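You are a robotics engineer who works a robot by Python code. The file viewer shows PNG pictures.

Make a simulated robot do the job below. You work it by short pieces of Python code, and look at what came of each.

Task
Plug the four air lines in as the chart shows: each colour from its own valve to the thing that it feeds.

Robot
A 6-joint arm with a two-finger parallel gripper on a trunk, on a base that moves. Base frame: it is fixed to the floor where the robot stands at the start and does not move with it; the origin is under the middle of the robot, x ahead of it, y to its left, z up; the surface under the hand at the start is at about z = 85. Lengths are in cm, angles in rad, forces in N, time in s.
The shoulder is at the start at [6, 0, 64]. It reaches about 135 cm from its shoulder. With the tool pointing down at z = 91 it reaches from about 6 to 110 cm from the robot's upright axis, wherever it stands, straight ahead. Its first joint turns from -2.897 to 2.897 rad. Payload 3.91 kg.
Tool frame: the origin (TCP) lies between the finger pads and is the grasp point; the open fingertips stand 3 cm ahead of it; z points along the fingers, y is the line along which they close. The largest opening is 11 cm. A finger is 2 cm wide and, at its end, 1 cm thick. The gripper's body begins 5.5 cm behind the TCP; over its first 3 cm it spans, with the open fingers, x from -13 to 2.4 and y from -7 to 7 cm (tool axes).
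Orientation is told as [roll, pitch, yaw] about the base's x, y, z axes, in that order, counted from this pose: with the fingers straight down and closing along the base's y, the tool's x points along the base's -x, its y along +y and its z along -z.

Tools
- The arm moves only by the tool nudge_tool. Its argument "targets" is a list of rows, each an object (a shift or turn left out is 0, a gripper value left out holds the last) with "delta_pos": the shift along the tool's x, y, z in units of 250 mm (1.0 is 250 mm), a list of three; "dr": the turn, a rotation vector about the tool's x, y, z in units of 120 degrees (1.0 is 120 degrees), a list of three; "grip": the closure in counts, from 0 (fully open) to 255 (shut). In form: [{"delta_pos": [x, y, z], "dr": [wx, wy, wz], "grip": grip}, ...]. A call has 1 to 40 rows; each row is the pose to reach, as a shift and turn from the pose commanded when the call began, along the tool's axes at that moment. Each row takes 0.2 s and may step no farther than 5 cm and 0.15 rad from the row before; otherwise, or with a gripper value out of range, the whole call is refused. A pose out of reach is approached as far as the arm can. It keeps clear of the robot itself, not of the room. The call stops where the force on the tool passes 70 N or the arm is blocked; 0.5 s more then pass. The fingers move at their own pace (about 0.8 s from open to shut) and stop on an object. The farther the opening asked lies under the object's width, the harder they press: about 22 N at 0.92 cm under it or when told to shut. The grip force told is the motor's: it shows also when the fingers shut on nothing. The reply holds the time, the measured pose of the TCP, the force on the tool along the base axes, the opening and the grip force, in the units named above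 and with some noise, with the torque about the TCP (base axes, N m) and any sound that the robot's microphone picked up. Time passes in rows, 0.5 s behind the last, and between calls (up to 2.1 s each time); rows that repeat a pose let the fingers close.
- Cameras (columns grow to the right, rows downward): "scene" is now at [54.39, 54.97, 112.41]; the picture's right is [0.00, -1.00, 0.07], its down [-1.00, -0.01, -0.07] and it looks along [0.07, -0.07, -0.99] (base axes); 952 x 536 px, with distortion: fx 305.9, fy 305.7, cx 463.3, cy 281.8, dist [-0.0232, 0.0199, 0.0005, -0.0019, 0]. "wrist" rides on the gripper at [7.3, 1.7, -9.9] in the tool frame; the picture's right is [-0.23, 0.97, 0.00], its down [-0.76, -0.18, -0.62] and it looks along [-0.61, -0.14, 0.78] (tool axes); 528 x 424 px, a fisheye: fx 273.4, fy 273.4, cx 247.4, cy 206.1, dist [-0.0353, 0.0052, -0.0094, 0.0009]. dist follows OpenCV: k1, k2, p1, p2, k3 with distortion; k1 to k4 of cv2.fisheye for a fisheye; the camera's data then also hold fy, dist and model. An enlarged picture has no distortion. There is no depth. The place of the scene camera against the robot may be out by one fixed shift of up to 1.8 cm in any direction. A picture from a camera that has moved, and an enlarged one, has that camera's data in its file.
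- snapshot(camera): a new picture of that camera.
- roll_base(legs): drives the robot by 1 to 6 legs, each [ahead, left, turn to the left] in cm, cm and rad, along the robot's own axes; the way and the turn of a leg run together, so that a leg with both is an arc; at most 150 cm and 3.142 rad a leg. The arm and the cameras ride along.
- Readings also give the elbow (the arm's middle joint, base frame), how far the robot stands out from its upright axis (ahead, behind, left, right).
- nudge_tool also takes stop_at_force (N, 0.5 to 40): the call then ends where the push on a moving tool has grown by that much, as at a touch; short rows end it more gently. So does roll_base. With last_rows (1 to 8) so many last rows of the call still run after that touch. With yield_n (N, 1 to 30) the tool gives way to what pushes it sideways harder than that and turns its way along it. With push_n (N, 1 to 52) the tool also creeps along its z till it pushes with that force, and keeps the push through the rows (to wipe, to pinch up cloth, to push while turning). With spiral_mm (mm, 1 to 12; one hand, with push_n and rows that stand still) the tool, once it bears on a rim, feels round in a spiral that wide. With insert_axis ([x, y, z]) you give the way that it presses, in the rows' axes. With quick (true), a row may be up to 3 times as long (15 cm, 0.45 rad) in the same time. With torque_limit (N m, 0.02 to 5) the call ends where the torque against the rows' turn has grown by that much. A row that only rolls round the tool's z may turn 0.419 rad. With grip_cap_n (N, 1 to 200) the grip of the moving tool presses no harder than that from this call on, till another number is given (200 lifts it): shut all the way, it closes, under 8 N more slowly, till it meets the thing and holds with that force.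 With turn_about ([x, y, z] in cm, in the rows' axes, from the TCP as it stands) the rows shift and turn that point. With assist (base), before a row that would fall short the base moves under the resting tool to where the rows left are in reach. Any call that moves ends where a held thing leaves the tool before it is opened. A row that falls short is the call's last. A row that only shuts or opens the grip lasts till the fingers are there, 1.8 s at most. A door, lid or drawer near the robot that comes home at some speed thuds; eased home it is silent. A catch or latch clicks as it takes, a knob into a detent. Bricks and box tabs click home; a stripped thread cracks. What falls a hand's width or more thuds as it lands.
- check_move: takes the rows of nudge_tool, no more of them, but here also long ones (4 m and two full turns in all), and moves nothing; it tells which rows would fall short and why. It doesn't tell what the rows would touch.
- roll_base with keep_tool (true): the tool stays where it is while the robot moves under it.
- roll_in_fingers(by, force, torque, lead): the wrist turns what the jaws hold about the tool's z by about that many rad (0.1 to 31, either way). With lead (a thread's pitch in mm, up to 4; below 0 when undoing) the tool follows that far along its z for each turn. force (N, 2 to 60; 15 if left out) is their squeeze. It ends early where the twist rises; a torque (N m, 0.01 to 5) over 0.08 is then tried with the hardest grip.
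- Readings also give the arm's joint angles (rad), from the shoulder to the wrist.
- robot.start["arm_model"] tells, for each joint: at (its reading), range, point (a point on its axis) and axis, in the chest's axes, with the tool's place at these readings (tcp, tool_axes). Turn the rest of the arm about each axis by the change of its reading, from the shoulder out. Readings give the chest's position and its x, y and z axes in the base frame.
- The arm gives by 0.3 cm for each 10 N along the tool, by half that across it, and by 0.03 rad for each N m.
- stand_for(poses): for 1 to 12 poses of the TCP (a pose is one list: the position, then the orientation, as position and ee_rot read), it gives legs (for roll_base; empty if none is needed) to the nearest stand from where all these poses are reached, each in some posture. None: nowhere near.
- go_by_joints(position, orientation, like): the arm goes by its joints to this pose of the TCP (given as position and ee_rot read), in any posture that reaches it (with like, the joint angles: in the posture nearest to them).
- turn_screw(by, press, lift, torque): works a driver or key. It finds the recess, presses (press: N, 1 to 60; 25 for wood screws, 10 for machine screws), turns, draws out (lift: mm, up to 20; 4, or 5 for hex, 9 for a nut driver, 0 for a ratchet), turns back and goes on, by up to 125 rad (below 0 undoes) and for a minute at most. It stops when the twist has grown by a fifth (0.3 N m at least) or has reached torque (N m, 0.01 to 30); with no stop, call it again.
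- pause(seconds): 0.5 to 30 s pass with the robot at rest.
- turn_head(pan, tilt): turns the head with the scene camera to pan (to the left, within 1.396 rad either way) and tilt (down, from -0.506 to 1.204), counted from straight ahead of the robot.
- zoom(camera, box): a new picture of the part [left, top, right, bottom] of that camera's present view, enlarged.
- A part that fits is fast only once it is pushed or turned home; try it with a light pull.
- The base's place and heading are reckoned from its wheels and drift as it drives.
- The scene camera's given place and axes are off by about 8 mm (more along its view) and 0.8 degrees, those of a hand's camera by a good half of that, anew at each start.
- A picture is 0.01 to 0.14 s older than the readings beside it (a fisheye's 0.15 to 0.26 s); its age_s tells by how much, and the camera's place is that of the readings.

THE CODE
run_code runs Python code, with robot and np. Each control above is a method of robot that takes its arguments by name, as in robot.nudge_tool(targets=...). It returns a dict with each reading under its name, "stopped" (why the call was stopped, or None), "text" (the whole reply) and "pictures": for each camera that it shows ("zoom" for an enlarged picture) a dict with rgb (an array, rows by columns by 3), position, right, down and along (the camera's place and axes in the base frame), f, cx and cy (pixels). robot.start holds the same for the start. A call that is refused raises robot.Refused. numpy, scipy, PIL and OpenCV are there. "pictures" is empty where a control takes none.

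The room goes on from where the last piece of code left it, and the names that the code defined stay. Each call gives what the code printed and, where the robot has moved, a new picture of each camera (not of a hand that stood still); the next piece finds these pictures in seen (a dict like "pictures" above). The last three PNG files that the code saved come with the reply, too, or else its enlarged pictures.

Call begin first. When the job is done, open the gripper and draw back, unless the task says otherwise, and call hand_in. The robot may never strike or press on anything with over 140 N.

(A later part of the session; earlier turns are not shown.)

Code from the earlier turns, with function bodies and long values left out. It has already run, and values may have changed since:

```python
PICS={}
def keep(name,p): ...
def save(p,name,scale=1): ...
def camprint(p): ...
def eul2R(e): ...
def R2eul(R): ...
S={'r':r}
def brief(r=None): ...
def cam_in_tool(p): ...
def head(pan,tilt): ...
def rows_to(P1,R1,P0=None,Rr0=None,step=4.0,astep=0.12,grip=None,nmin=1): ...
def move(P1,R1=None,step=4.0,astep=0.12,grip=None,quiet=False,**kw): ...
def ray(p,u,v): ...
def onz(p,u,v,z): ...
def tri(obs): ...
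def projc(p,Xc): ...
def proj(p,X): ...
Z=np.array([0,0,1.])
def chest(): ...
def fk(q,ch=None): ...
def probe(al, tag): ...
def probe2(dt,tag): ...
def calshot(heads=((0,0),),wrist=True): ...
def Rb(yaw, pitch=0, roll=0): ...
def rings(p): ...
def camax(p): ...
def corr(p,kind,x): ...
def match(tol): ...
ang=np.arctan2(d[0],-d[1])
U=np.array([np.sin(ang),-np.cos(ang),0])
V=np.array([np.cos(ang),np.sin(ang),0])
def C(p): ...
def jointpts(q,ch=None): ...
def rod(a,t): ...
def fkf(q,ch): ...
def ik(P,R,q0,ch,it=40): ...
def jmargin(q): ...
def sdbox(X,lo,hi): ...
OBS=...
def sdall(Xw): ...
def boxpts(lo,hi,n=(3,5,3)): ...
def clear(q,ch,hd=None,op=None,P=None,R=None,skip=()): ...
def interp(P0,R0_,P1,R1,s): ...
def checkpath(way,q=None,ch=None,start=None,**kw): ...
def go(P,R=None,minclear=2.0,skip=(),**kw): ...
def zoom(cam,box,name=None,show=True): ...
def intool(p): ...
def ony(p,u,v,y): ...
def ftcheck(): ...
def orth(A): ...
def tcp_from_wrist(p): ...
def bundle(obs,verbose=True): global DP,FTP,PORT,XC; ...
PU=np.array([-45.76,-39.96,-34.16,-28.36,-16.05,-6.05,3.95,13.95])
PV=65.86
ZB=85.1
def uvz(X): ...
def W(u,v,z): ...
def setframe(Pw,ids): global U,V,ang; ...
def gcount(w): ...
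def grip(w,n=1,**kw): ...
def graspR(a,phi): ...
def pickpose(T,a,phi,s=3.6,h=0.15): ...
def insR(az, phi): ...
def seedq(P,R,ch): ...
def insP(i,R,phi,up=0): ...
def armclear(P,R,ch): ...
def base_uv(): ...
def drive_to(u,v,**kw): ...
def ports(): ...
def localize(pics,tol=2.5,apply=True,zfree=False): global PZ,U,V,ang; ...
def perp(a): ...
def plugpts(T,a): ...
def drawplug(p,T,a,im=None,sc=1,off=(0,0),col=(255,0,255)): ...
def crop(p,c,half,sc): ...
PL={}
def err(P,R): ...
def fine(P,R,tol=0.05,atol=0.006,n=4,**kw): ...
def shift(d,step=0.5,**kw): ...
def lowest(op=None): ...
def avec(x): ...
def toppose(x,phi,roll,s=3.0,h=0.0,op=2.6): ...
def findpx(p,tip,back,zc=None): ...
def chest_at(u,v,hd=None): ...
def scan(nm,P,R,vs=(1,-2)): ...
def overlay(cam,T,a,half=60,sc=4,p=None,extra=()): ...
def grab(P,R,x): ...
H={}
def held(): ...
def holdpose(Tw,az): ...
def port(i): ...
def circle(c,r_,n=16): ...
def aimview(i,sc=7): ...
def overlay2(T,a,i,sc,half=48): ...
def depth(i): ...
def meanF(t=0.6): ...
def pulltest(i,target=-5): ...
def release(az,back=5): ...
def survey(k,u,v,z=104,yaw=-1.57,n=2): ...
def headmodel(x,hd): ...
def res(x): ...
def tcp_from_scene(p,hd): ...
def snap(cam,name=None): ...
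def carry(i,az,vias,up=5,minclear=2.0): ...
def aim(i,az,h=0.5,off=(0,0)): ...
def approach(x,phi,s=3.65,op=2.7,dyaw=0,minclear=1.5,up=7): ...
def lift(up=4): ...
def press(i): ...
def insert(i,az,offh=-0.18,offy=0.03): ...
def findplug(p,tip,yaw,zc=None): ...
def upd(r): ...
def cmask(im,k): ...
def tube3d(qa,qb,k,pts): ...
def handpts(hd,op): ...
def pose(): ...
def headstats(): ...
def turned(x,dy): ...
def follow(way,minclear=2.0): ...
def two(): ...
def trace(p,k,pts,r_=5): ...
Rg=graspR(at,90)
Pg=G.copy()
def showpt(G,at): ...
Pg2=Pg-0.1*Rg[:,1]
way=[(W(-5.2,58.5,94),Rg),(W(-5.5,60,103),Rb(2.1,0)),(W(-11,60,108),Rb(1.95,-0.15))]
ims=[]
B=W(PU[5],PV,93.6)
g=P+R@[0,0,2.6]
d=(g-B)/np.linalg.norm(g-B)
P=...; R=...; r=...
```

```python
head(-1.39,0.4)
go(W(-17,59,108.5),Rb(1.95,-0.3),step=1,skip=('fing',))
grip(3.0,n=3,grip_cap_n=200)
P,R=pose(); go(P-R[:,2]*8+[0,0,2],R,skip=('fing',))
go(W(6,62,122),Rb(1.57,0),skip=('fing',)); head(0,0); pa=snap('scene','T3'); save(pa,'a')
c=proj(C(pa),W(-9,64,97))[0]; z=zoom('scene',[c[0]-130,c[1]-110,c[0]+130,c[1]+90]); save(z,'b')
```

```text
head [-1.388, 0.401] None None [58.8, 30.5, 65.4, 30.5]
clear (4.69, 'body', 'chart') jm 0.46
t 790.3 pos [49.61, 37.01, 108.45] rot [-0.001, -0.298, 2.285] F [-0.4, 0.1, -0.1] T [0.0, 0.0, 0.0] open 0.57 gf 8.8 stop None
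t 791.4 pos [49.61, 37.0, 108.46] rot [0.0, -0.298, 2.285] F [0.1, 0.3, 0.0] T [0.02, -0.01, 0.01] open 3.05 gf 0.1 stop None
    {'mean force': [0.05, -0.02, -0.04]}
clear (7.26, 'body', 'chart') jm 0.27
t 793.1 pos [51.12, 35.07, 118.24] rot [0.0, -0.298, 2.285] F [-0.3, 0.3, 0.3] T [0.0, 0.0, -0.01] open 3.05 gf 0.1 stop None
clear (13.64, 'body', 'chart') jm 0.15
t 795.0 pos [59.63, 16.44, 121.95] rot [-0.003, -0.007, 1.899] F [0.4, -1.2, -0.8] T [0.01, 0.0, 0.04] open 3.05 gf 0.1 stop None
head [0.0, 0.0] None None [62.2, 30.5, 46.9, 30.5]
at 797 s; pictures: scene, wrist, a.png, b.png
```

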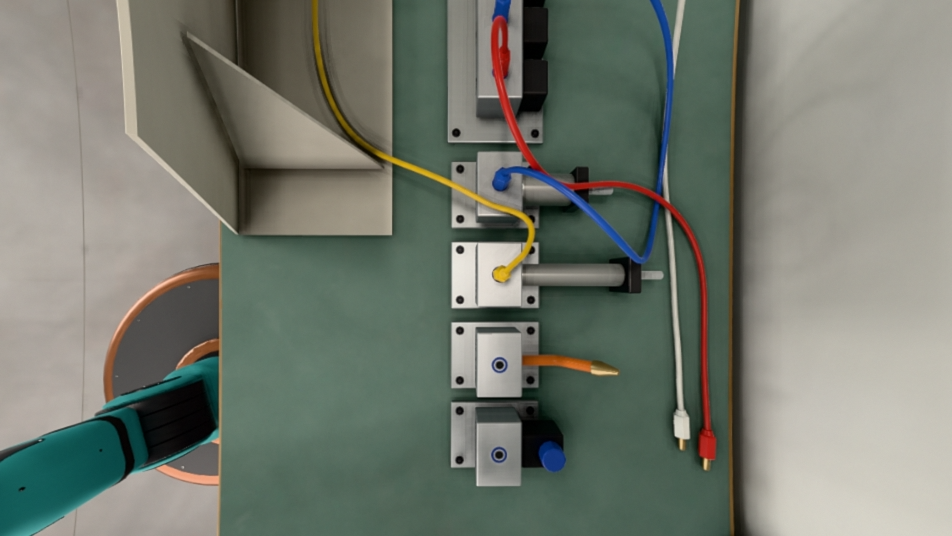

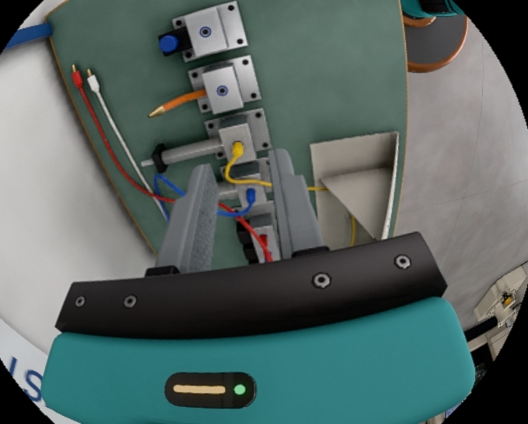

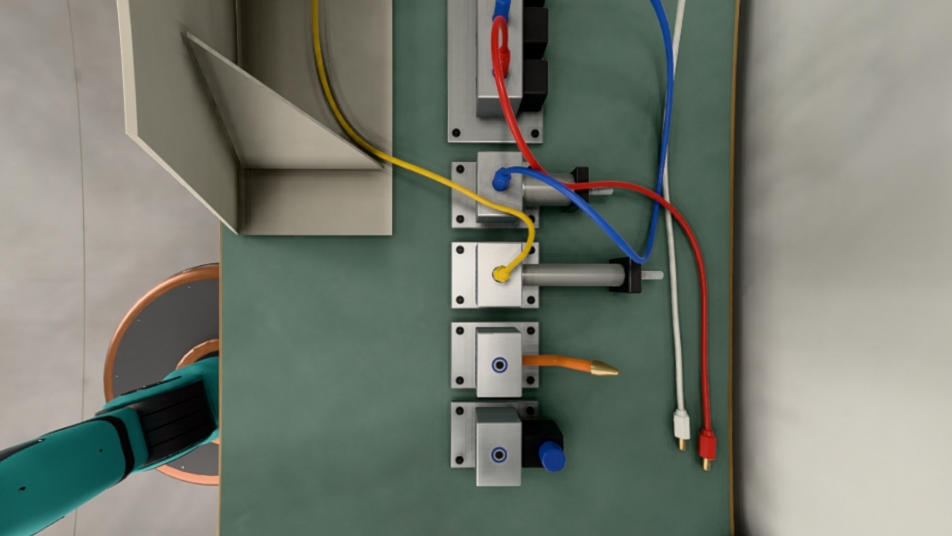

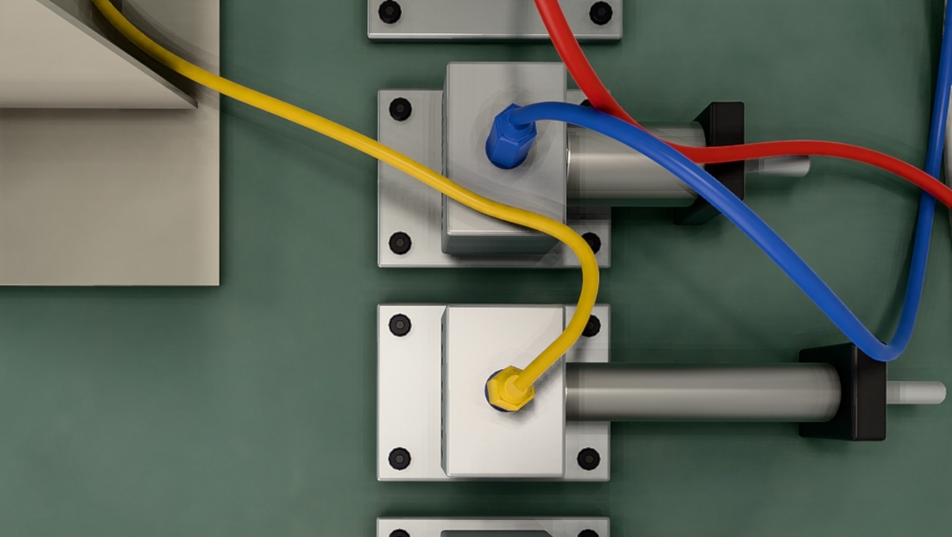

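```python
survey('red',24,82,104,yaw=1.57)
x,im=findplug(PICS['sv'],PL['wh'][:2],PL['wh'][2]); PL['wh']=x; print('wh',x)
x=PL['red']; x[2]=(x[2]+np.pi)%(2*np.pi)-np.pi
P,R=toppose(x,78,np.radians(10.5),s=2.8,op=2.3,h=-0.02)
if (-R[:,2])@V>0: P,R=toppose(x,78,-np.radians(10.5),s=2.8,op=2.3,h=-0.02)
grip(2.3); head(0,0.4)
print(checkpath([(P-R[:,2]*7,R),(P,R)],skip=('fing',))[:3])
go(P-R[:,2]*7,R); go(P-R[:,2]*3,R,minclear=1.0,stop_at_force=5,step=1); fine(P-R[:,2]*3,R)
save(np.concatenate([overlay('wrist',W(x[0],x[1],ZB+.75),avec(x),half=45,sc=5),overlay('scene',W(x[0],x[1],ZB+.75),avec(x),half=112.5,sc=2)],1),'a')
```

```text
head [0.0, 0.0] None None [62.2, 30.5, 46.9, 30.5]
loc n 4 ids [6, 7] shift [ 0.015 -0.001 -0.001 -0.   ] rms px 0.007234376788362367
frame [-0.738  1.709  0.   ] 18.87644892095656
base [20.3  -1.52 -0.33]
[18.213 92.513  6.238] [array([18.222, 92.489,  6.246]), array([18.222, 92.489,  6.246])]
wh [15.743 89.534  0.045]
t 801.6 pos [84.71, 5.19, 103.7] rot [0.004, 0.003, 1.899] F [0.0, -0.6, -1.0] T [0.01, -0.01, 0.03] open 2.27 gf 0.1 stop None
    {'mean force': [-0.32, 0.24, -0.05]}
head [0.0, 0.398] None None [86.7, 30.5, 34.6, 30.5]
(True, np.float64(0.47), (0.64, 'body', 'wall'))
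Traceback (most recent call last):
  File "code101", line 8, in <module>
    go(P-R[:,2]*7,R); go(P-R[:,2]*3,R,minclear=1.0,stop_at_force=5,step=1); fine(P-R[:,2]*3,R)
    ~~^^^^^^^^^^^^^^
  File "code16", line 76, in go
    if not ok or jm<0.02 or w[0]<minclear: raise Exception(('unsafe',ok,jm,w,q))
                                           ^^^^^^^^^^^^^^^^^^^^^^^^^^^^^^^^^^^^^
Exception: ('unsafe', True, np.float64(0.47), (1.84, 'body', 'wall'), array([-0.481,  0.44 ,  0.   ,  1.225, -0.249,  1.342, -1.318]))
at 803 s; pictures: scene, wrist, b.png
```

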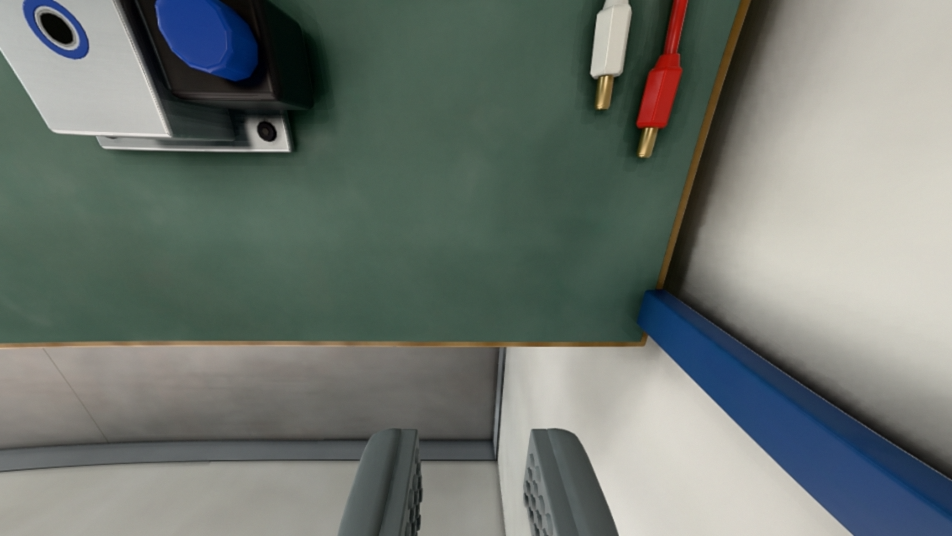

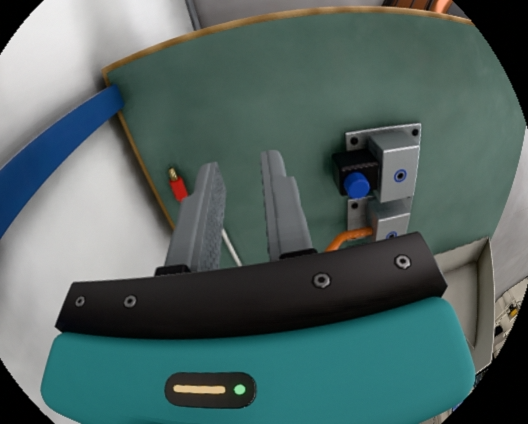

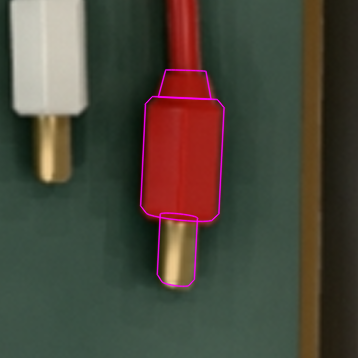

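```python
print(brief() if False else '')
P0,R0=pose(); print(uvz(P0)); print(np.round(R0,3))
print(PL)
a=snap('scene','s.png'); b=snap('wrist','w.png')
```

```text
[ 24.341  81.943 103.713]
[[ 0.323 -0.946 -0.002]
 [-0.946 -0.323 -0.004]
 [ 0.003  0.004 -1.   ]]
{'red': array([18.222, 92.489, -0.038]), 'wh': array([15.743, 89.534,  0.045]), 'bl': array([24.081, 86.726,  0.041]), 'yel': array([18.198, 51.26 , -0.349])}
at 803 s; pictures: none, as the robot has not moved
```

View /tmp/s.png

```text
The path /tmp/s.png does not exist. Please provide a valid path.
```

```python
print(OBS)
save(a['rgb'],'a'); save(b['rgb'],'b')
```

```text
{'bench': ([-200, 31.5, 80], [33, 96.4, 85.1]), 'wall': ([-300, 97.7, 0], [300, 120, 300]), 'postL': ([-79, 95, 80], [-67, 98, 137]), 'postR': ([27.3, 95.1, 80], [30.6, 98, 137]), 'sign': ([-200, 94.2, 123.8], [32, 98, 137.3]), 'valves': ([-49, 63, 80], [-25, 72, 90.2]), 'devs': ([-19.7, 63, 80], [17.7, 69, 90.2]), 'cyl1': ([-18.5, 69, 80], [-13.6, 76.8, 90.3]), 'cyl2': ([-8.5, 69, 80], [-3.6, 82.8, 90.3]), 'nozzle': ([3, 69, 80], [5, 78.3, 93.5]), 'knob': ([11.7, 69, 80], [16.2, 74, 92.3]), 'chbase': ([-53.3, 33, 80], [-11.2, 53.2, 85.6]), 'nb': ([-135, 35, 80], [-84, 62, 93]), 'nbchart': ([-150, 70, 80], [-103, 95, 114]), 'rod2': ([-6.6, 82, 80], [-5.5, 85.5, 88.6])}
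at 803 s; pictures: a.png, b.png
```

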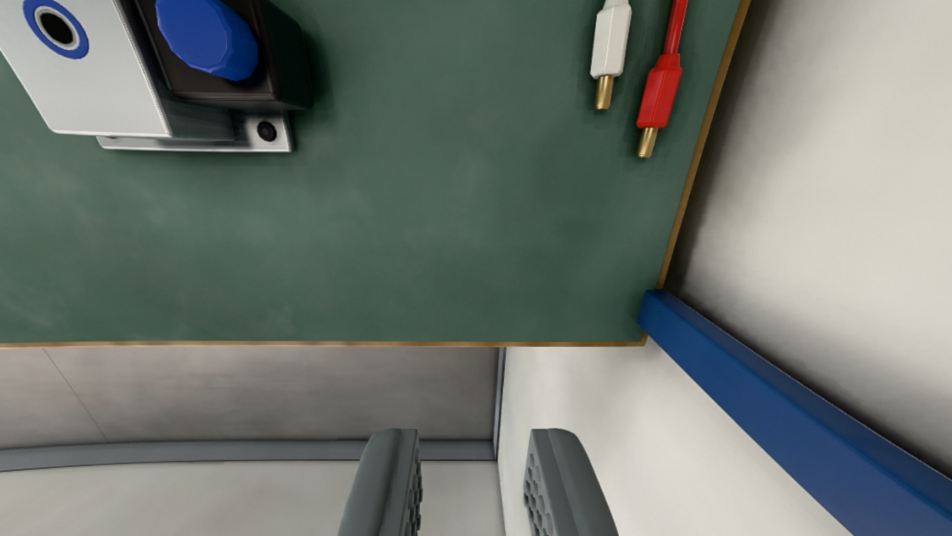

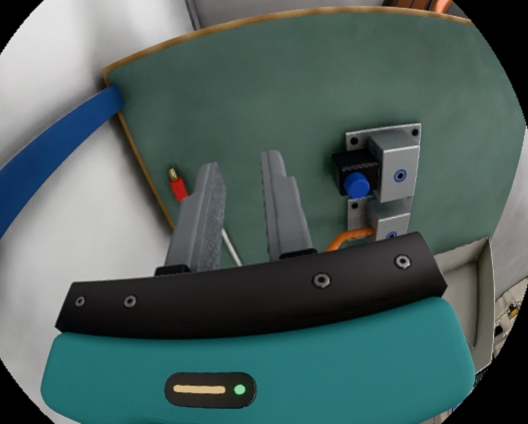

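```python
R0=np.diag([-1.,1,-1]); print(ang, err(pose()[0],Rb(1.57,0)))
x=PL['red']
for phi in (78,70):
  for roll in (10.5,12,14):
    for dy in (0,0.08,0.15):
        for sg in (1,-1):
            P,R=toppose(turned(x,dy),phi,sg*np.radians(roll),s=2.8,op=2.3,h=-0.02)
            if R[:,2]@V>0: break
        c=checkpath([(P-7*R[:,2],R),(P,R)],skip=('fing',))
        print(phi,sg*roll,dy,c[:3],uvz(P).round(2), (R[:,2]@V).round(2))
```

```text
0.3294561847552228 (np.float64(0.0), np.float64(0.0050711387687811735))
78 10.5 0 (True, np.float64(0.47), (0.64, 'body', 'wall')) [14.82 92.11 88.56] 0.17
78 10.5 0.08 (True, np.float64(0.47), (0.94, 'body', 'wall')) [14.86 92.08 88.56] 0.19
78 10.5 0.15 (True, np.float64(0.47), (0.9, 'body', 'wall')) [14.9  92.06 88.56] 0.2
78 12 0 (True, np.float64(0.47), (0.88, 'body', 'wall')) [14.8  92.03 88.6 ] 0.2
78 12 0.08 (True, np.float64(0.47), (1.19, 'body', 'wall')) [14.85 92.   88.6 ] 0.21
78 12 0.15 (True, np.float64(0.48), (1.17, 'body', 'wall')) [14.89 91.98 88.6 ] 0.23
78 14 0 (True, np.float64(0.48), (1.21, 'body', 'wall')) [14.79 91.92 88.65] 0.23
78 14 0.08 (True, np.float64(0.48), (1.52, 'body', 'wall')) [14.84 91.89 88.65] 0.25
78 14 0.15 (True, np.float64(0.48), (1.52, 'body', 'wall')) [14.89 91.86 88.65] 0.26
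70 10.5 0 (True, np.float64(0.46), (0.51, 'body', 'wall')) [14.4  92.13 88.58] 0.16
70 10.5 0.08 (True, np.float64(0.47), (0.91, 'body', 'wall')) [14.44 92.06 88.58] 0.19
70 10.5 0.15 (True, np.float64(0.47), (1.07, 'body', 'wall')) [14.48 92.01 88.58] 0.21
70 12 0 (True, np.float64(0.46), (0.73, 'body', 'wall')) [14.37 92.05 88.62] 0.18
70 12 0.08 (True, np.float64(0.47), (1.13, 'body', 'wall')) [14.42 91.98 88.62] 0.21
70 12 0.15 (True, np.float64(0.48), (1.33, 'body', 'wall')) [14.47 91.92 88.62] 0.23
70 14 0 (True, np.float64(0.48), (1.04, 'body', 'wall')) [14.34 91.93 88.67] 0.21
70 14 0.08 (True, np.float64(0.48), (1.44, 'body', 'wall')) [14.4  91.86 88.67] 0.24
70 14 0.15 (True, np.float64(0.49), (1.7, 'body', 'wall')) [14.45 91.81 88.67] 0.26
at 803 s; pictures: none, as the robot has not moved
```

```python
x=PL['red']; xt=turned(x,0.07)
P,R=toppose(xt,78,np.radians(12),s=2.8,op=2.3,h=-0.02); print(R[:,2]@V)
go(P-7*R[:,2],R,minclear=1.5,skip=('fing',))
go(P-2.2*R[:,2],R,minclear=0.9,skip=('fing',),step=1.0,stop_at_force=4); fine(P-2.2*R[:,2],R,tol=0.07,n=3)
save(overlay('wrist',W(x[0],x[1],ZB+.75),avec(x),half=60,sc=4),'b')
save(overlay('scene',W(x[0],x[1],ZB+.75),avec(x),half=120,sc=2),'a')
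```

```text
0.21000983576494966
clear (2.62, 'body', 'wall') jm 0.47
t 804.5 pos [89.25, 18.37, 95.52] rot [-0.212, 0.208, 1.888] F [0.3, 0.5, 0.8] T [0.0, -0.01, -0.01] open 2.27 gf 0.1 stop None
clear (1.61, 'body', 'wall') jm 0.8
t 807.1 pos [90.68, 17.8, 90.92] rot [-0.219, 0.2, 1.889] F [0.5, -0.5, 0.6] T [0.01, 0.04, 0.03] open 2.27 gf 0.0 stop None
fine 2 [-0.053 -0.012  0.096] 0.004
at 809 s; pictures: scene, wrist, b.png, a.png
```

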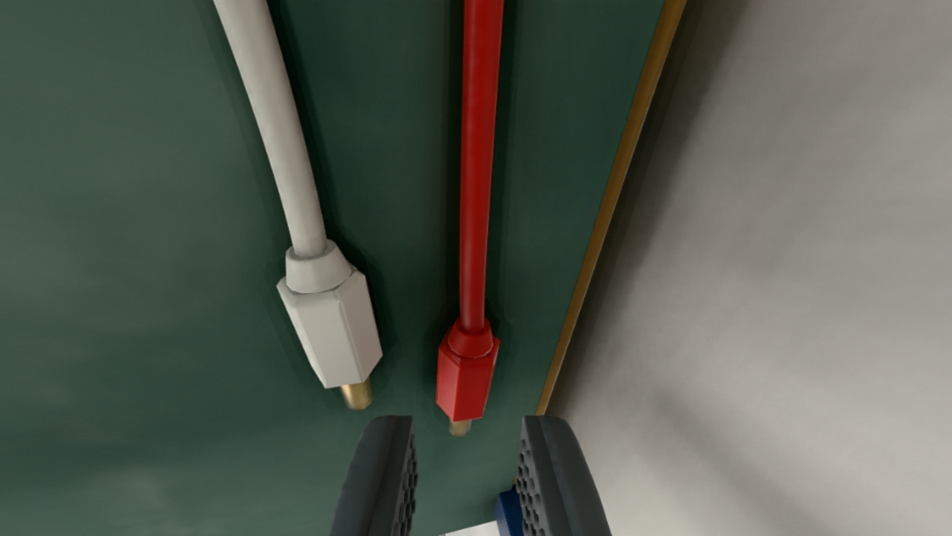

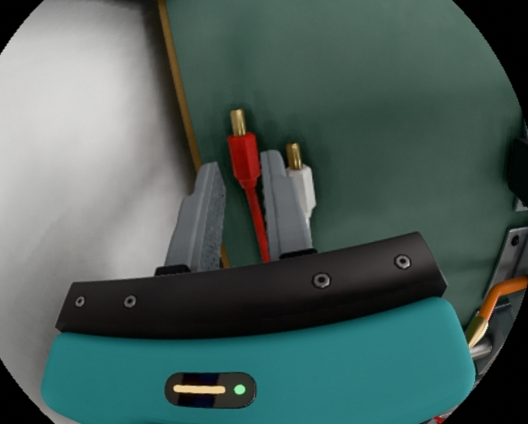

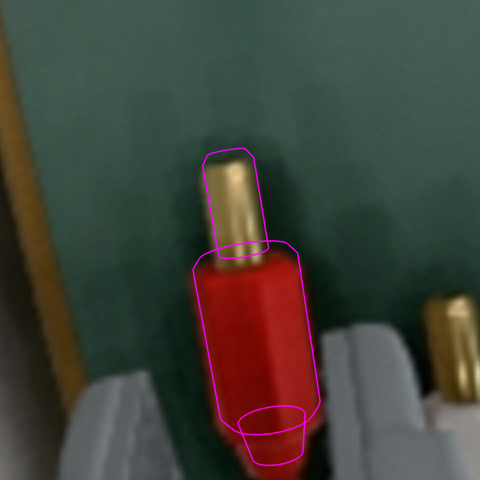

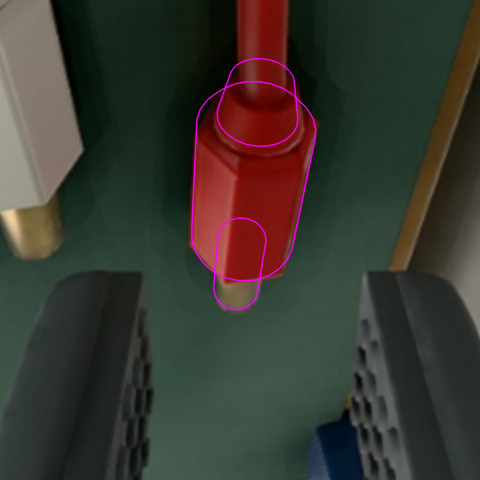

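```python
r=move(P,R,step=0.4,stop_at_force=4); print('low',lowest()-ZB)
if r['stopped']: shift(np.array([0,0,0.1]))
r=grip(0,n=3); P1,R1=pose()
T_=R1.T@(W(x[0],x[1],ZB+0.8)-P1); a_=R1.T@avec(x); a_[1]=0; a_/=np.linalg.norm(a_); T_[1]=0; H['T'],H['a']=T_,a_; print(T_,a_)
r=move(P1-2.5*R1[:,2],R1,step=0.8)
save(overlay('wrist',*held(),half=45,sc=5),'b')
```

```text
t 810.6 pos [91.09, 17.6, 88.54] rot [-0.214, 0.201, 1.889] F [-0.4, -1.1, 0.3] T [-0.05, -0.02, -0.02] open 2.27 gf 0.1 stop None
low -0.06324206309136571
t 811.6 pos [91.08, 17.57, 88.71] rot [-0.214, 0.202, 1.889] F [0.3, -1.5, 1.9] T [0.01, -0.06, -0.03] open 1.49 gf 22.4 stop None
    {'mean force': [-0.06, -0.33, 0.8]}
[2.843 0.    3.383] [0.982 0.    0.19 ]
t 813.0 pos [90.38, 17.76, 91.07] rot [-0.214, 0.201, 1.889] F [-0.5, -1.1, 0.7] T [-0.02, 0.01, -0.02] open 1.43 gf 22.1 stop None
at 813 s; pictures: scene, wrist, b.png
```

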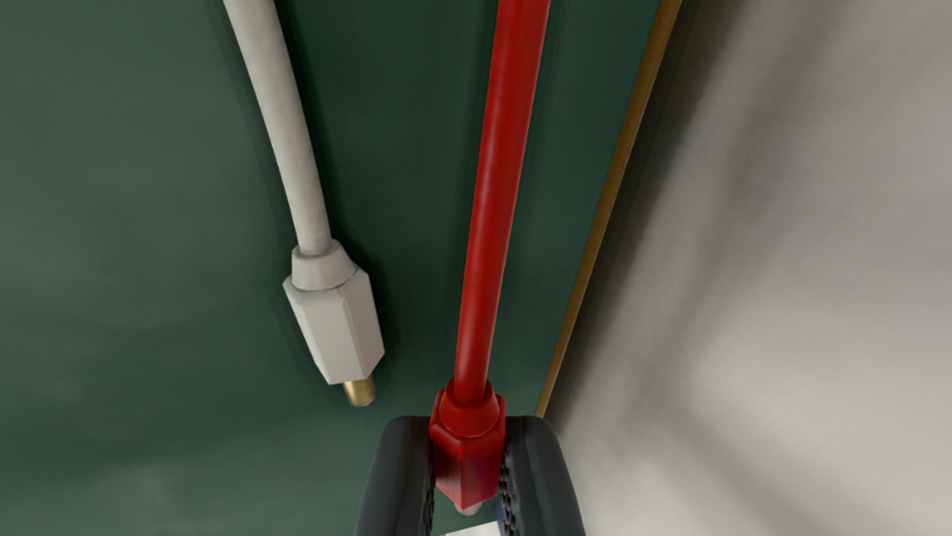

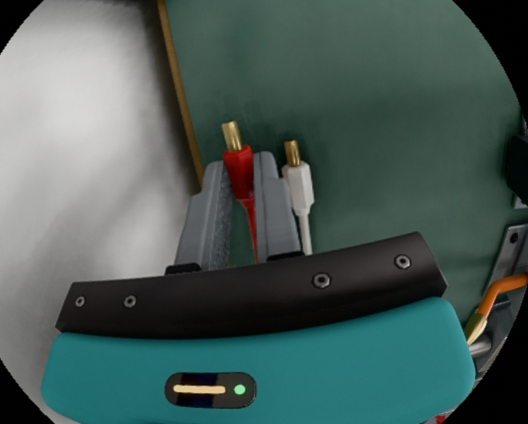

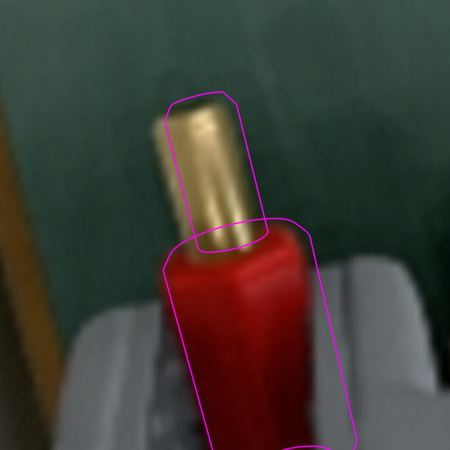

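```python
def laypose(u,v,yaw,h=0.0):
    f=np.degrees(np.arctan2(H['a'][0],H['a'][2])); a=avec([0,0,yaw]); R=graspR(a,f); P=W(u,v,ZB+0.8)-R@H['T']
    low=(boxpts([-1,-1.8,3],[1,1.8,3],(2,2,1))@R.T+P)[:,2].min()
    return P+Z*(ZB+h-low),R
Pe,Re=laypose(28.5,87.3,-0.05,h=0.05); print(uvz(Pe))
Pc,Rc=pose()
way=[interp(Pc,Rc,Pe+[0,0,2.6],Re,s) for s in (0.35,0.7,1.0)]
follow(way,minclear=1.2)
print(meanF())
```

```text
[25.07  87.472 88.285]
path (True, np.float64(0.6), (2.0, 'body', 'postR'))
t 814.2 pos [90.14, 13.87, 91.0] rot [-0.139, 0.198, 1.873] F [0.4, -0.7, -0.5] T [0.02, 0.01, 0.0] open 1.43 gf 22.6 stop None
t 815.3 pos [90.37, 9.66, 90.85] rot [-0.064, 0.193, 1.86] F [0.4, -0.2, -0.7] T [-0.04, 0.04, -0.02] open 1.43 gf 22.2 stop None
t 816.6 pos [90.07, 6.22, 90.94] rot [-0.001, 0.19, 1.848] F [-0.5, -0.3, -0.5] T [0.03, 0.02, 0.0] open 1.42 gf 22.1 stop None
[-0.15  0.37 -0.05]
at 817 s; pictures: scene, wrist
```

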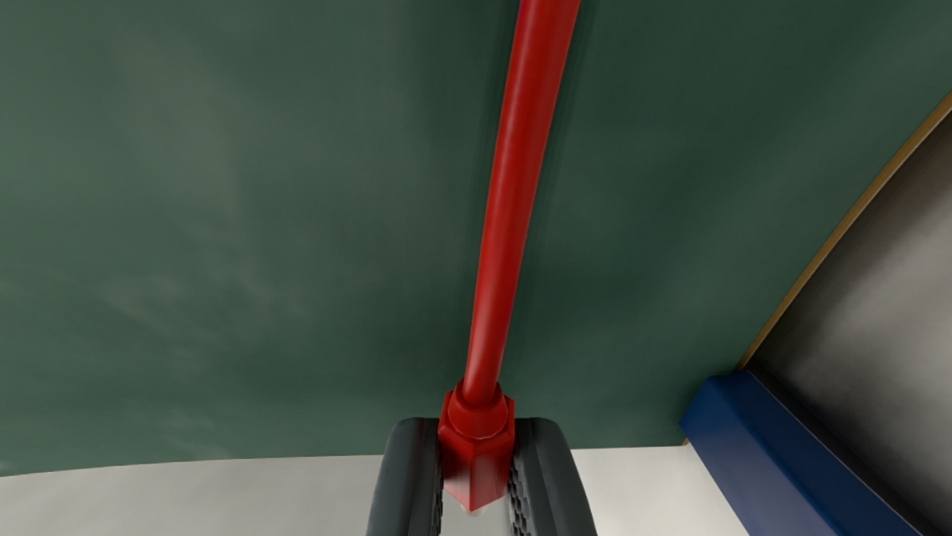

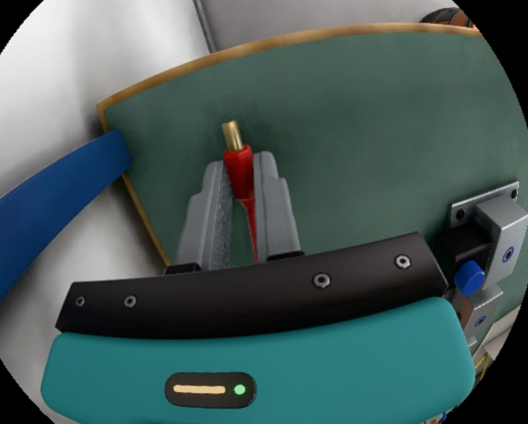

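```python
r=move(Pe,Re,step=0.4,stop_at_force=2.5); print('low',lowest()-ZB)
grip(2.8,n=3)
go(pose()[0]+[0,0,6],skip=('fing',),minclear=1.0,step=1.5)
PL['red']=np.array([28.5,87.3,-0.05])
s1=snap('scene'); save(s1,'c')
survey('red',27,84,104,yaw=1.57)
```

```text
t 819.5 pos [90.29, 6.48, 88.9] rot [-0.001, 0.19, 1.848] F [-0.6, -0.1, 0.4] T [-0.02, 0.0, 0.03] open 1.42 gf 21.6 stop stopped in row 7: the force on the tool changed by as much as was asked; the commanded pose now lies on the row's line, as far along as the tool got
    {'stopped in row 7': "the force on the tool changed by as much as was asked; the commanded pose now lies on the row's line, as far along as the tool got"}
low 0.5332884104449676
t 820.5 pos [90.1, 6.44, 88.83] rot [0.001, 0.19, 1.848] F [-0.1, -0.1, -0.4] T [0.01, 0.02, -0.02] open 2.83 gf 0.2 stop None
    {'mean force': [0.11, 0.19, -0.12]}
clear (2.04, 'body', 'postR') jm 0.53
t 822.1 pos [90.06, 6.5, 94.71] rot [0.001, 0.19, 1.848] F [-0.2, 0.6, -0.2] T [0.03, 0.03, -0.01] open 2.82 gf 0.0 stop None
head [0.0, 0.002] None None [91.7, 30.5, 38.6, 30.5]
loc n 4 ids [6, 7] shift [0.001 0.003 0.    0.001] rms px 0.025612517752463242
frame [-0.736  1.707  0.   ] 18.880806997377007
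base [20.3  -1.52 -0.33]
[28.5  87.3  -0.05] [array([28.727, 87.439, -0.207]), array([28.72 , 87.437, -0.21 ])]
at 826 s; pictures: scene, wrist, c.png, b.png
```

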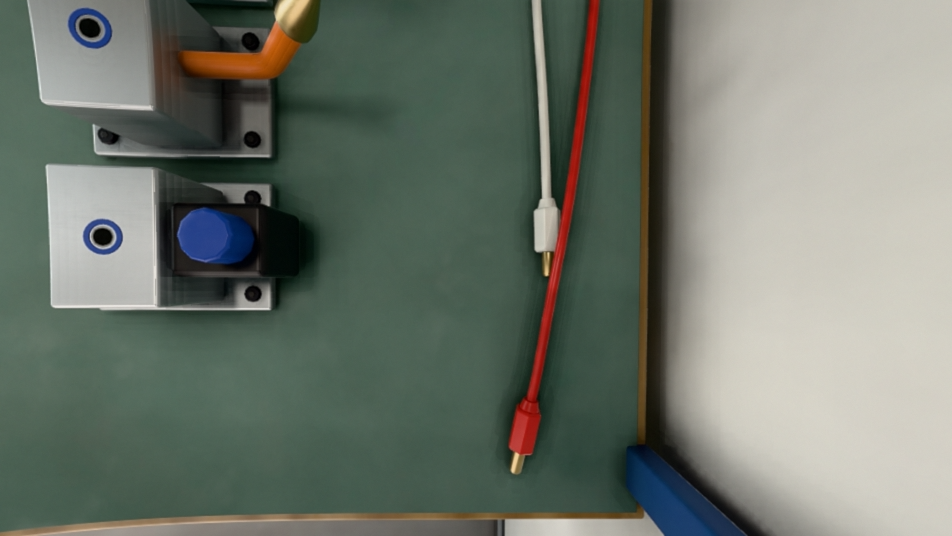

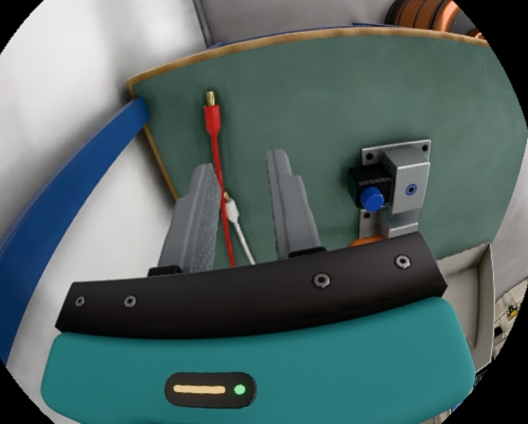

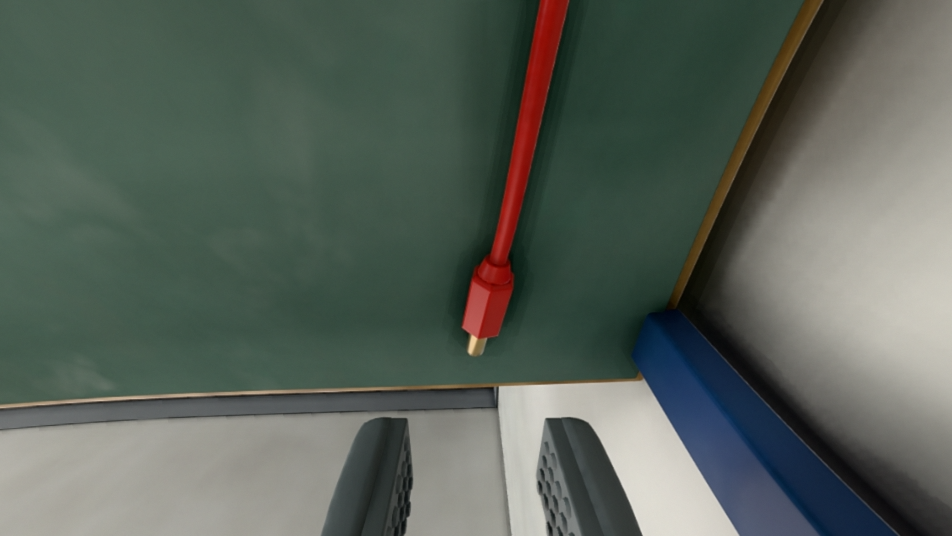

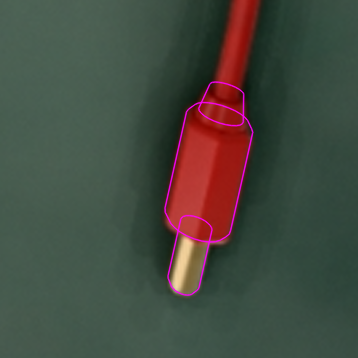

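```python
go(W(12,78,112),Rb(1.57,0),skip=('fing',),quiet=True); go(W(-2,78,112),Rb(1.57,0),skip=('fing',)); upd(robot.pause(seconds=0.6)); p=snap('scene'); PICS['ov9']=p
save(np.rot90(p['rgb'],1).copy(),'a',1.6)
```

```text
clear (10.4, 'body', 'sign') jm 0.25
t 828.5 pos [72.64, 28.77, 112.08] rot [-0.001, -0.004, 1.891] F [0.5, 0.2, 0.7] T [0.0, 0.01, 0.02] open 2.82 gf 0.0 stop None
at 829 s; pictures: scene, wrist, a.png
```

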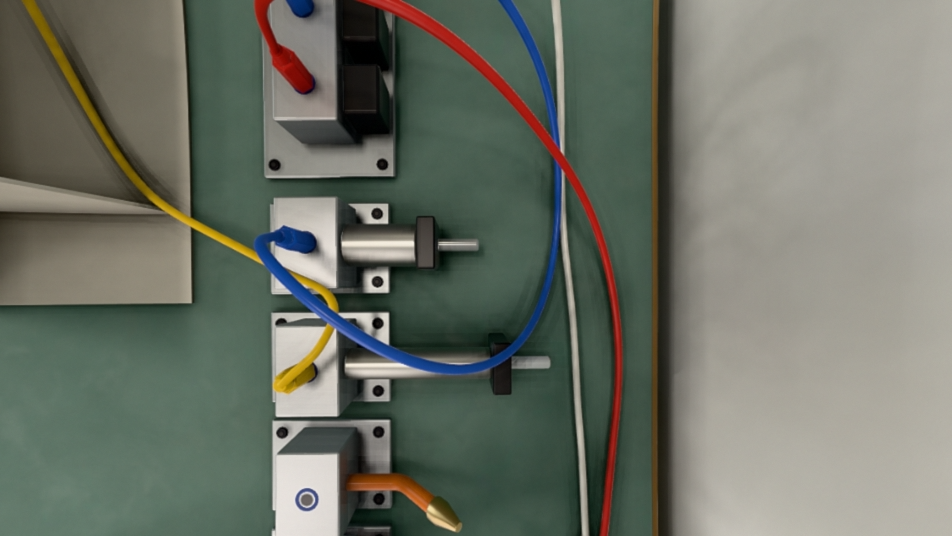

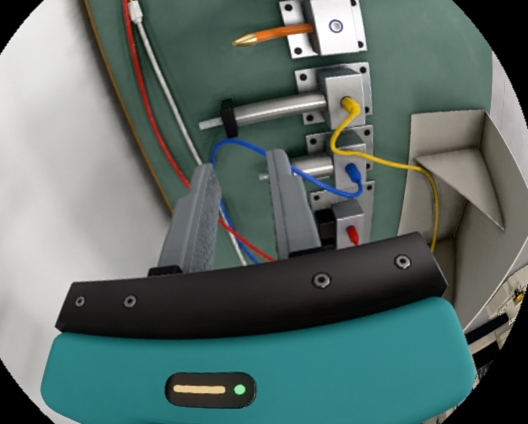

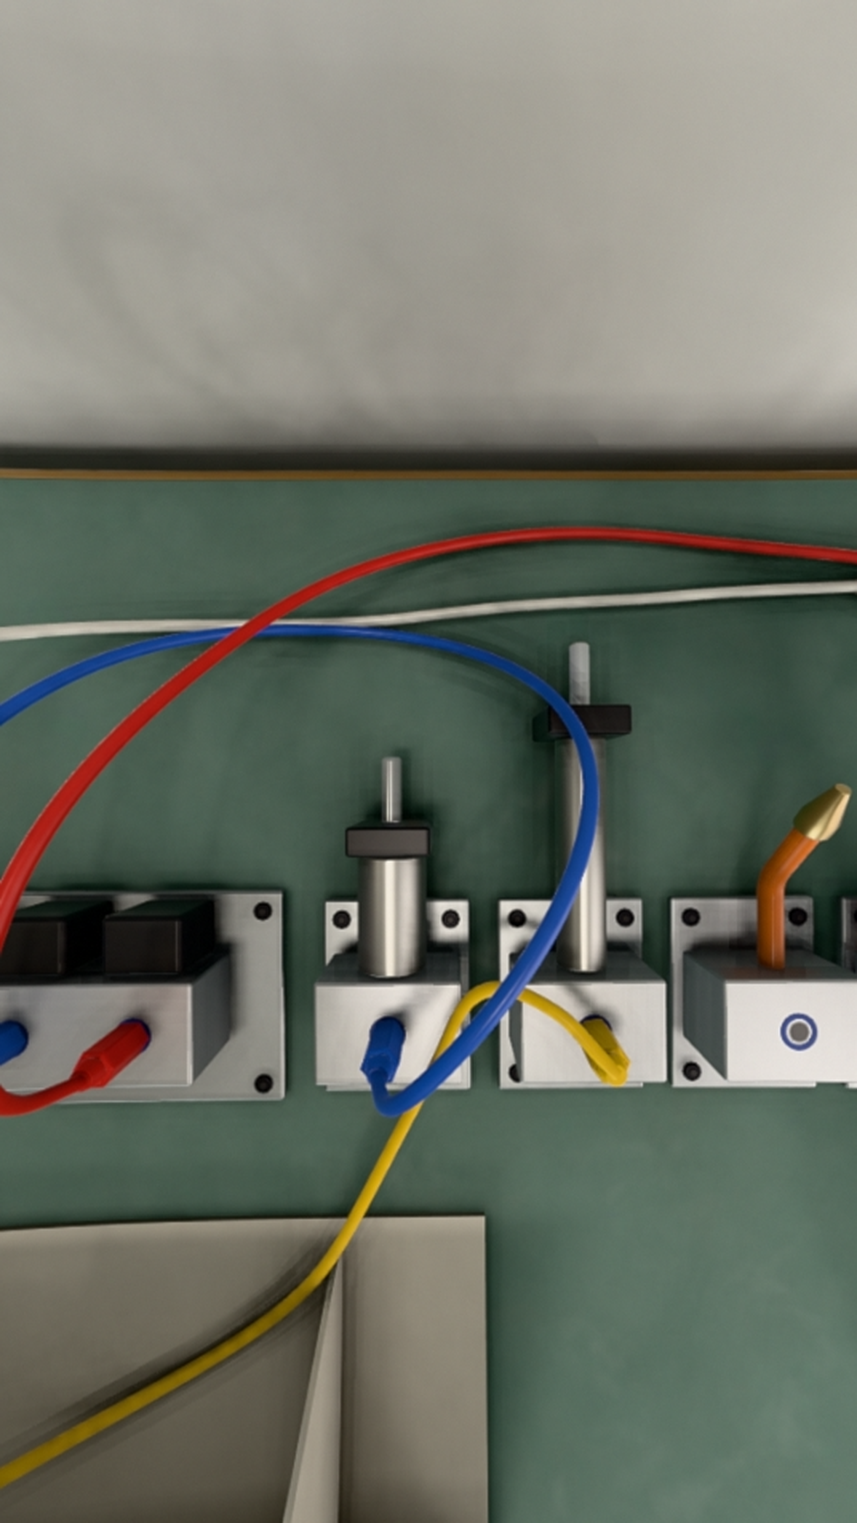

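```python
go(W(22,82,106),Rb(1.57,0),skip=('fing',),quiet=True); head(1.39,0.4)
x=PL['red']
for dy in (0,0.08,0.16):
    a=avec(x); c=W(x[0],x[1],0)-a*3.0; a2=avec([0,0,x[2]+dy]); P,R=pickpose(c+a2*3.0,a2,54,s=3.7,h=-0.02)
    print(dy,checkpath([(P+[0,0,6],R),(P,R)],skip=('fing',)))
print(S['r']['joint angles'])
```

```text
head [1.388, 0.4] None None [86.1, 30.5, 35.0, 30.5]
0 (True, np.float64(0.37), (1.0, 'wrist', 'wall'), array([-0.437,  0.51 ,  0.   ,  1.305, -0.594,  1.554, -1.17 ]))
0.08 (True, np.float64(0.4), (2.08, 'wrist', 'wall'), array([-0.441,  0.491,  0.   ,  1.335, -0.61 ,  1.502, -1.225]))
0.16 (True, np.float64(0.4), (3.06, 'head', 'nozzle'), array([-0.443,  0.472,  0.   ,  1.366, -0.625,  1.45 , -1.279]))
[-0.325, 0.325, 0.0, 1.183, 0.0, 1.634, -1.573]
at 833 s; pictures: scene, wrist
```

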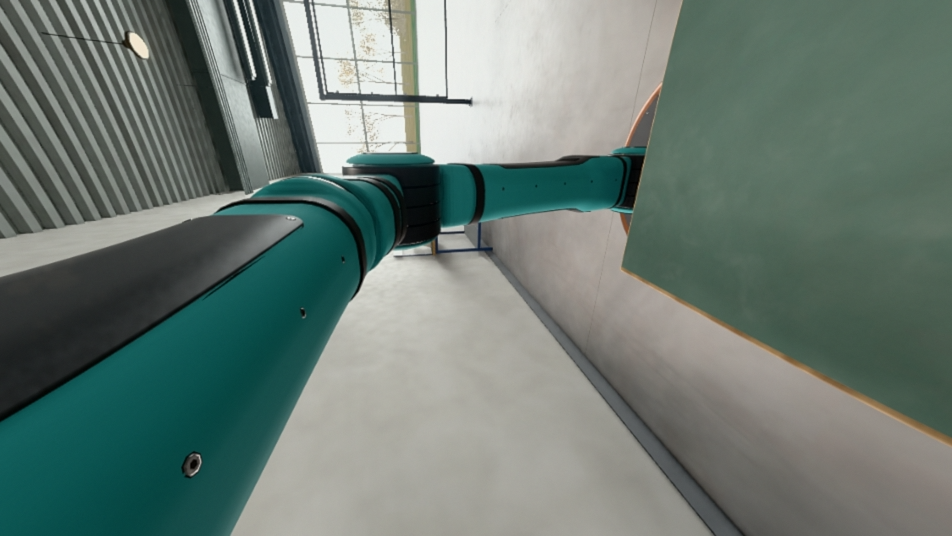

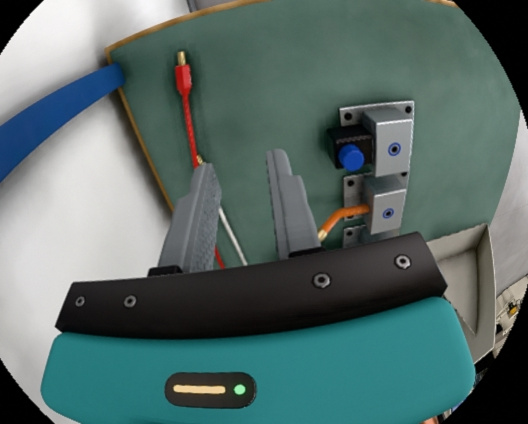

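```python
P,R=approach(x,54,s=3.7,op=2.7,dyaw=0.13,up=6)
```

```text
t 834.1 pos [84.14, 7.59, 105.91] rot [0.0, 0.001, 1.902] F [-0.5, 0.7, -0.5] T [0.0, -0.05, -0.01] open 2.73 gf 0.1 stop None
    {'mean force': [-0.17, 0.35, -0.3]}
to bottom (True, np.float64(0.4), (2.76, 'wrist', 'wall'))
fine 2 [ 0.028  0.048 -0.04 ] 0.0031
at 838 s; pictures: scene, wrist, b.png
```

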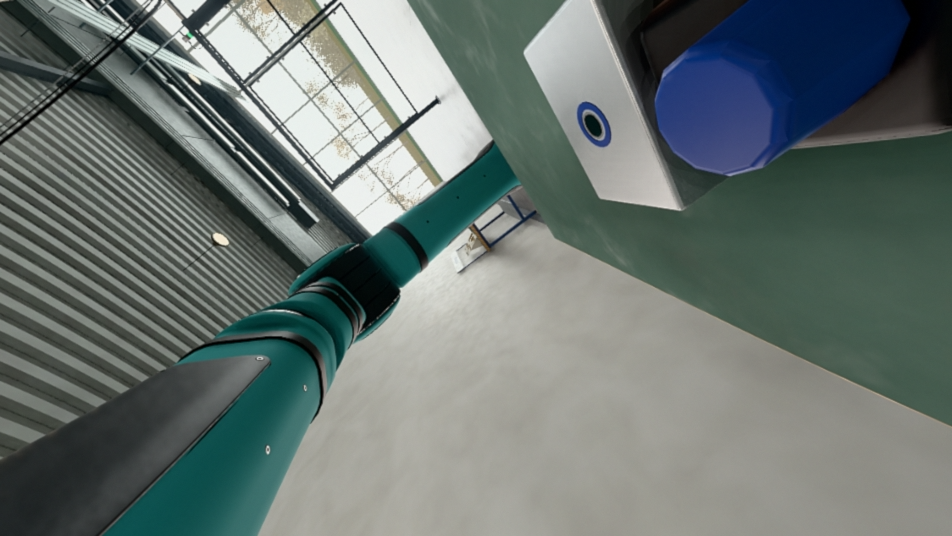

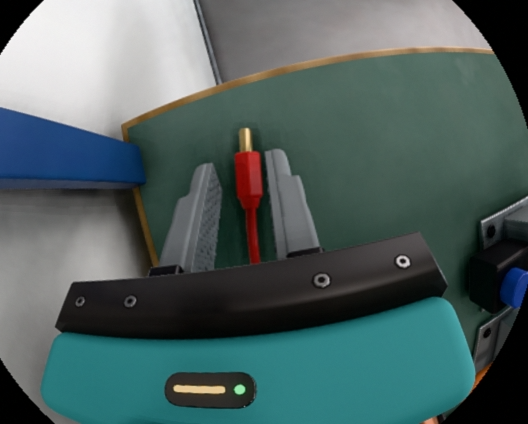

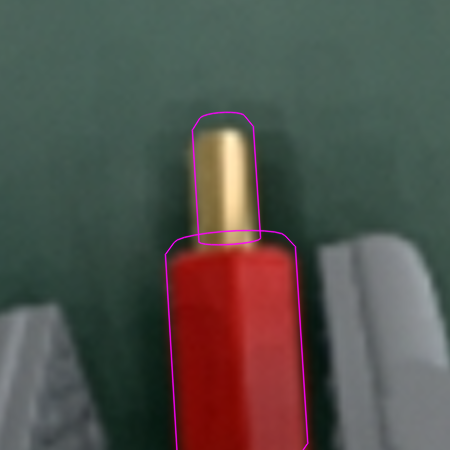

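```python
xg=turned(x,0.13); d_=-0.17*avec(xg); P=P+d_; xg[:2]+=np.array([d_@U,d_@V])
r=grab(P,R,xg); lift(2)
```

```text
t 839.9 pos [90.58, 7.75, 88.13] rot [0.005, 0.634, 1.821] F [0.2, -0.3, 0.6] T [0.03, -0.04, -0.02] open 2.73 gf 0.1 stop None
low 0.0875483167574913 [-0.057  0.028  0.127]
t 840.9 pos [90.57, 7.78, 88.15] rot [-0.007, 0.628, 1.815] F [0.2, -0.4, -0.1] T [0.02, 0.0, 0.02] open 1.41 gf 22.0 stop None
    {'mean force': [0.04, -0.03, 0.01]}
low 0.099605809723883
in hand [2.483 0.    4.676] [0.809 0.    0.588] 54.01016249486621
t 842.1 pos [90.42, 7.72, 90.26] rot [-0.007, 0.628, 1.815] F [-0.9, 0.4, -0.4] T [-0.01, 0.01, 0.02] open 1.41 gf 21.9 stop None
at 842 s; pictures: scene, wrist, a.png
```

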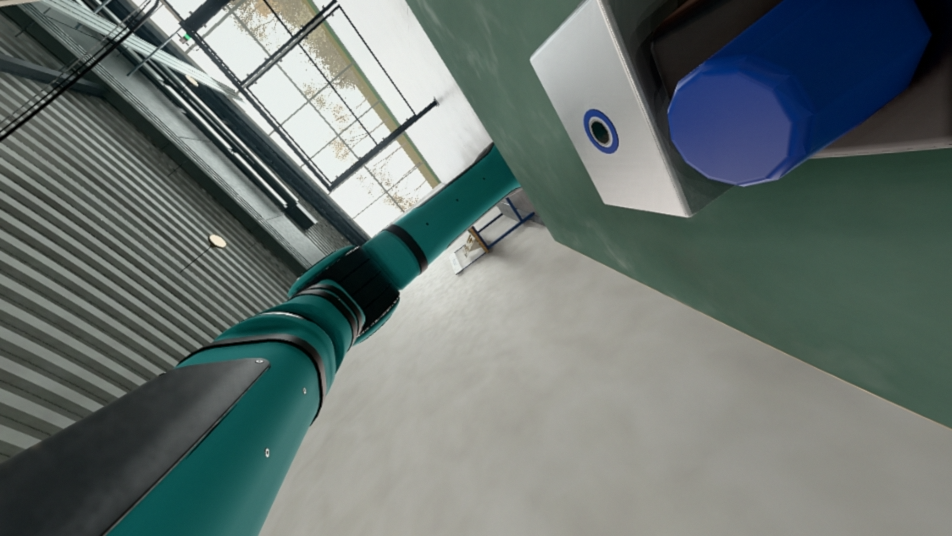

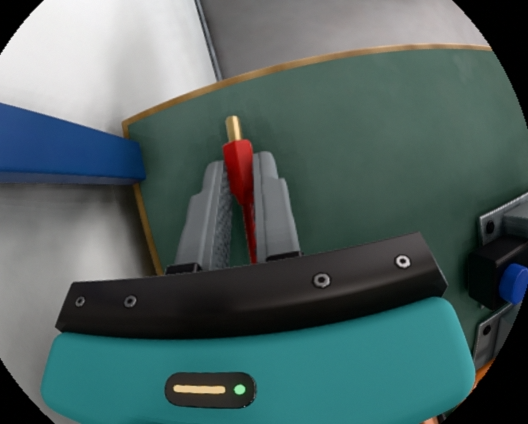

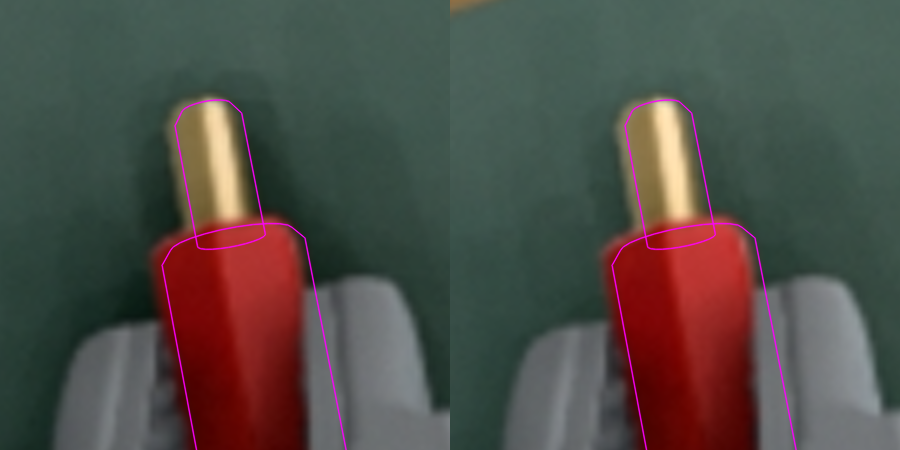

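```python
def tippose(u,v,z,pit,yaw):
    f=np.degrees(np.arctan2(H['a'][0],H['a'][2])); a=avec([0,0,yaw]); R=rod(np.cross(Z,a),np.radians(pit))@graspR(a,f)
    return W(u,v,z)-R@H['T'],R
az=np.pi-0.4
print(err(*holdpose(port(6)+[0,0,4],az)), np.round(tippose(3.95,65.86,94.13,90,-0.4)[1]-holdpose(port(6)+[0,0,4],az)[1],3))
way=[tippose(27,86,94,4,-0.12),tippose(23,81,98,24,-0.25),tippose(17,75,99,52,-0.35),tippose(10,69,98,78,-0.4),holdpose(port(6)+[0,0,4],az)]
print(checkpath(way+[holdpose(port(6)+[0,0,-1.6],az)],skip=('fing',)))
follow(way[:3])
```

```text
(np.float64(30.434495037796804), np.float64(1.5950047723707828)) [[-0. -0. -0.]
 [ 0.  0.  0.]
 [-0.  0. -0.]]
(True, np.float64(0.38), (2.43, 'wcam', 'devs'), array([-0.338, -0.039,  0.   ,  2.028,  1.071,  1.005, -1.708]))
path (True, np.float64(0.38), (3.45, 'wrist', 'wall'))
t 843.7 pos [88.42, 8.55, 96.57] rot [0.007, 0.559, 1.788] F [-0.4, -0.4, -0.6] T [-0.01, 0.01, -0.01] open 1.41 gf 21.8 stop None
t 845.6 pos [82.99, 9.64, 102.3] rot [0.001, 0.21, 1.65] F [-0.2, 0.0, -0.8] T [-0.05, -0.01, 0.03] open 1.41 gf 21.8 stop None
t 847.6 pos [75.77, 10.9, 104.07] rot [-0.002, -0.281, 1.552] F [-0.2, 0.6, -0.2] T [-0.06, 0.01, 0.0] open 1.41 gf 21.8 stop None
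at 848 s; pictures: scene, wrist
```

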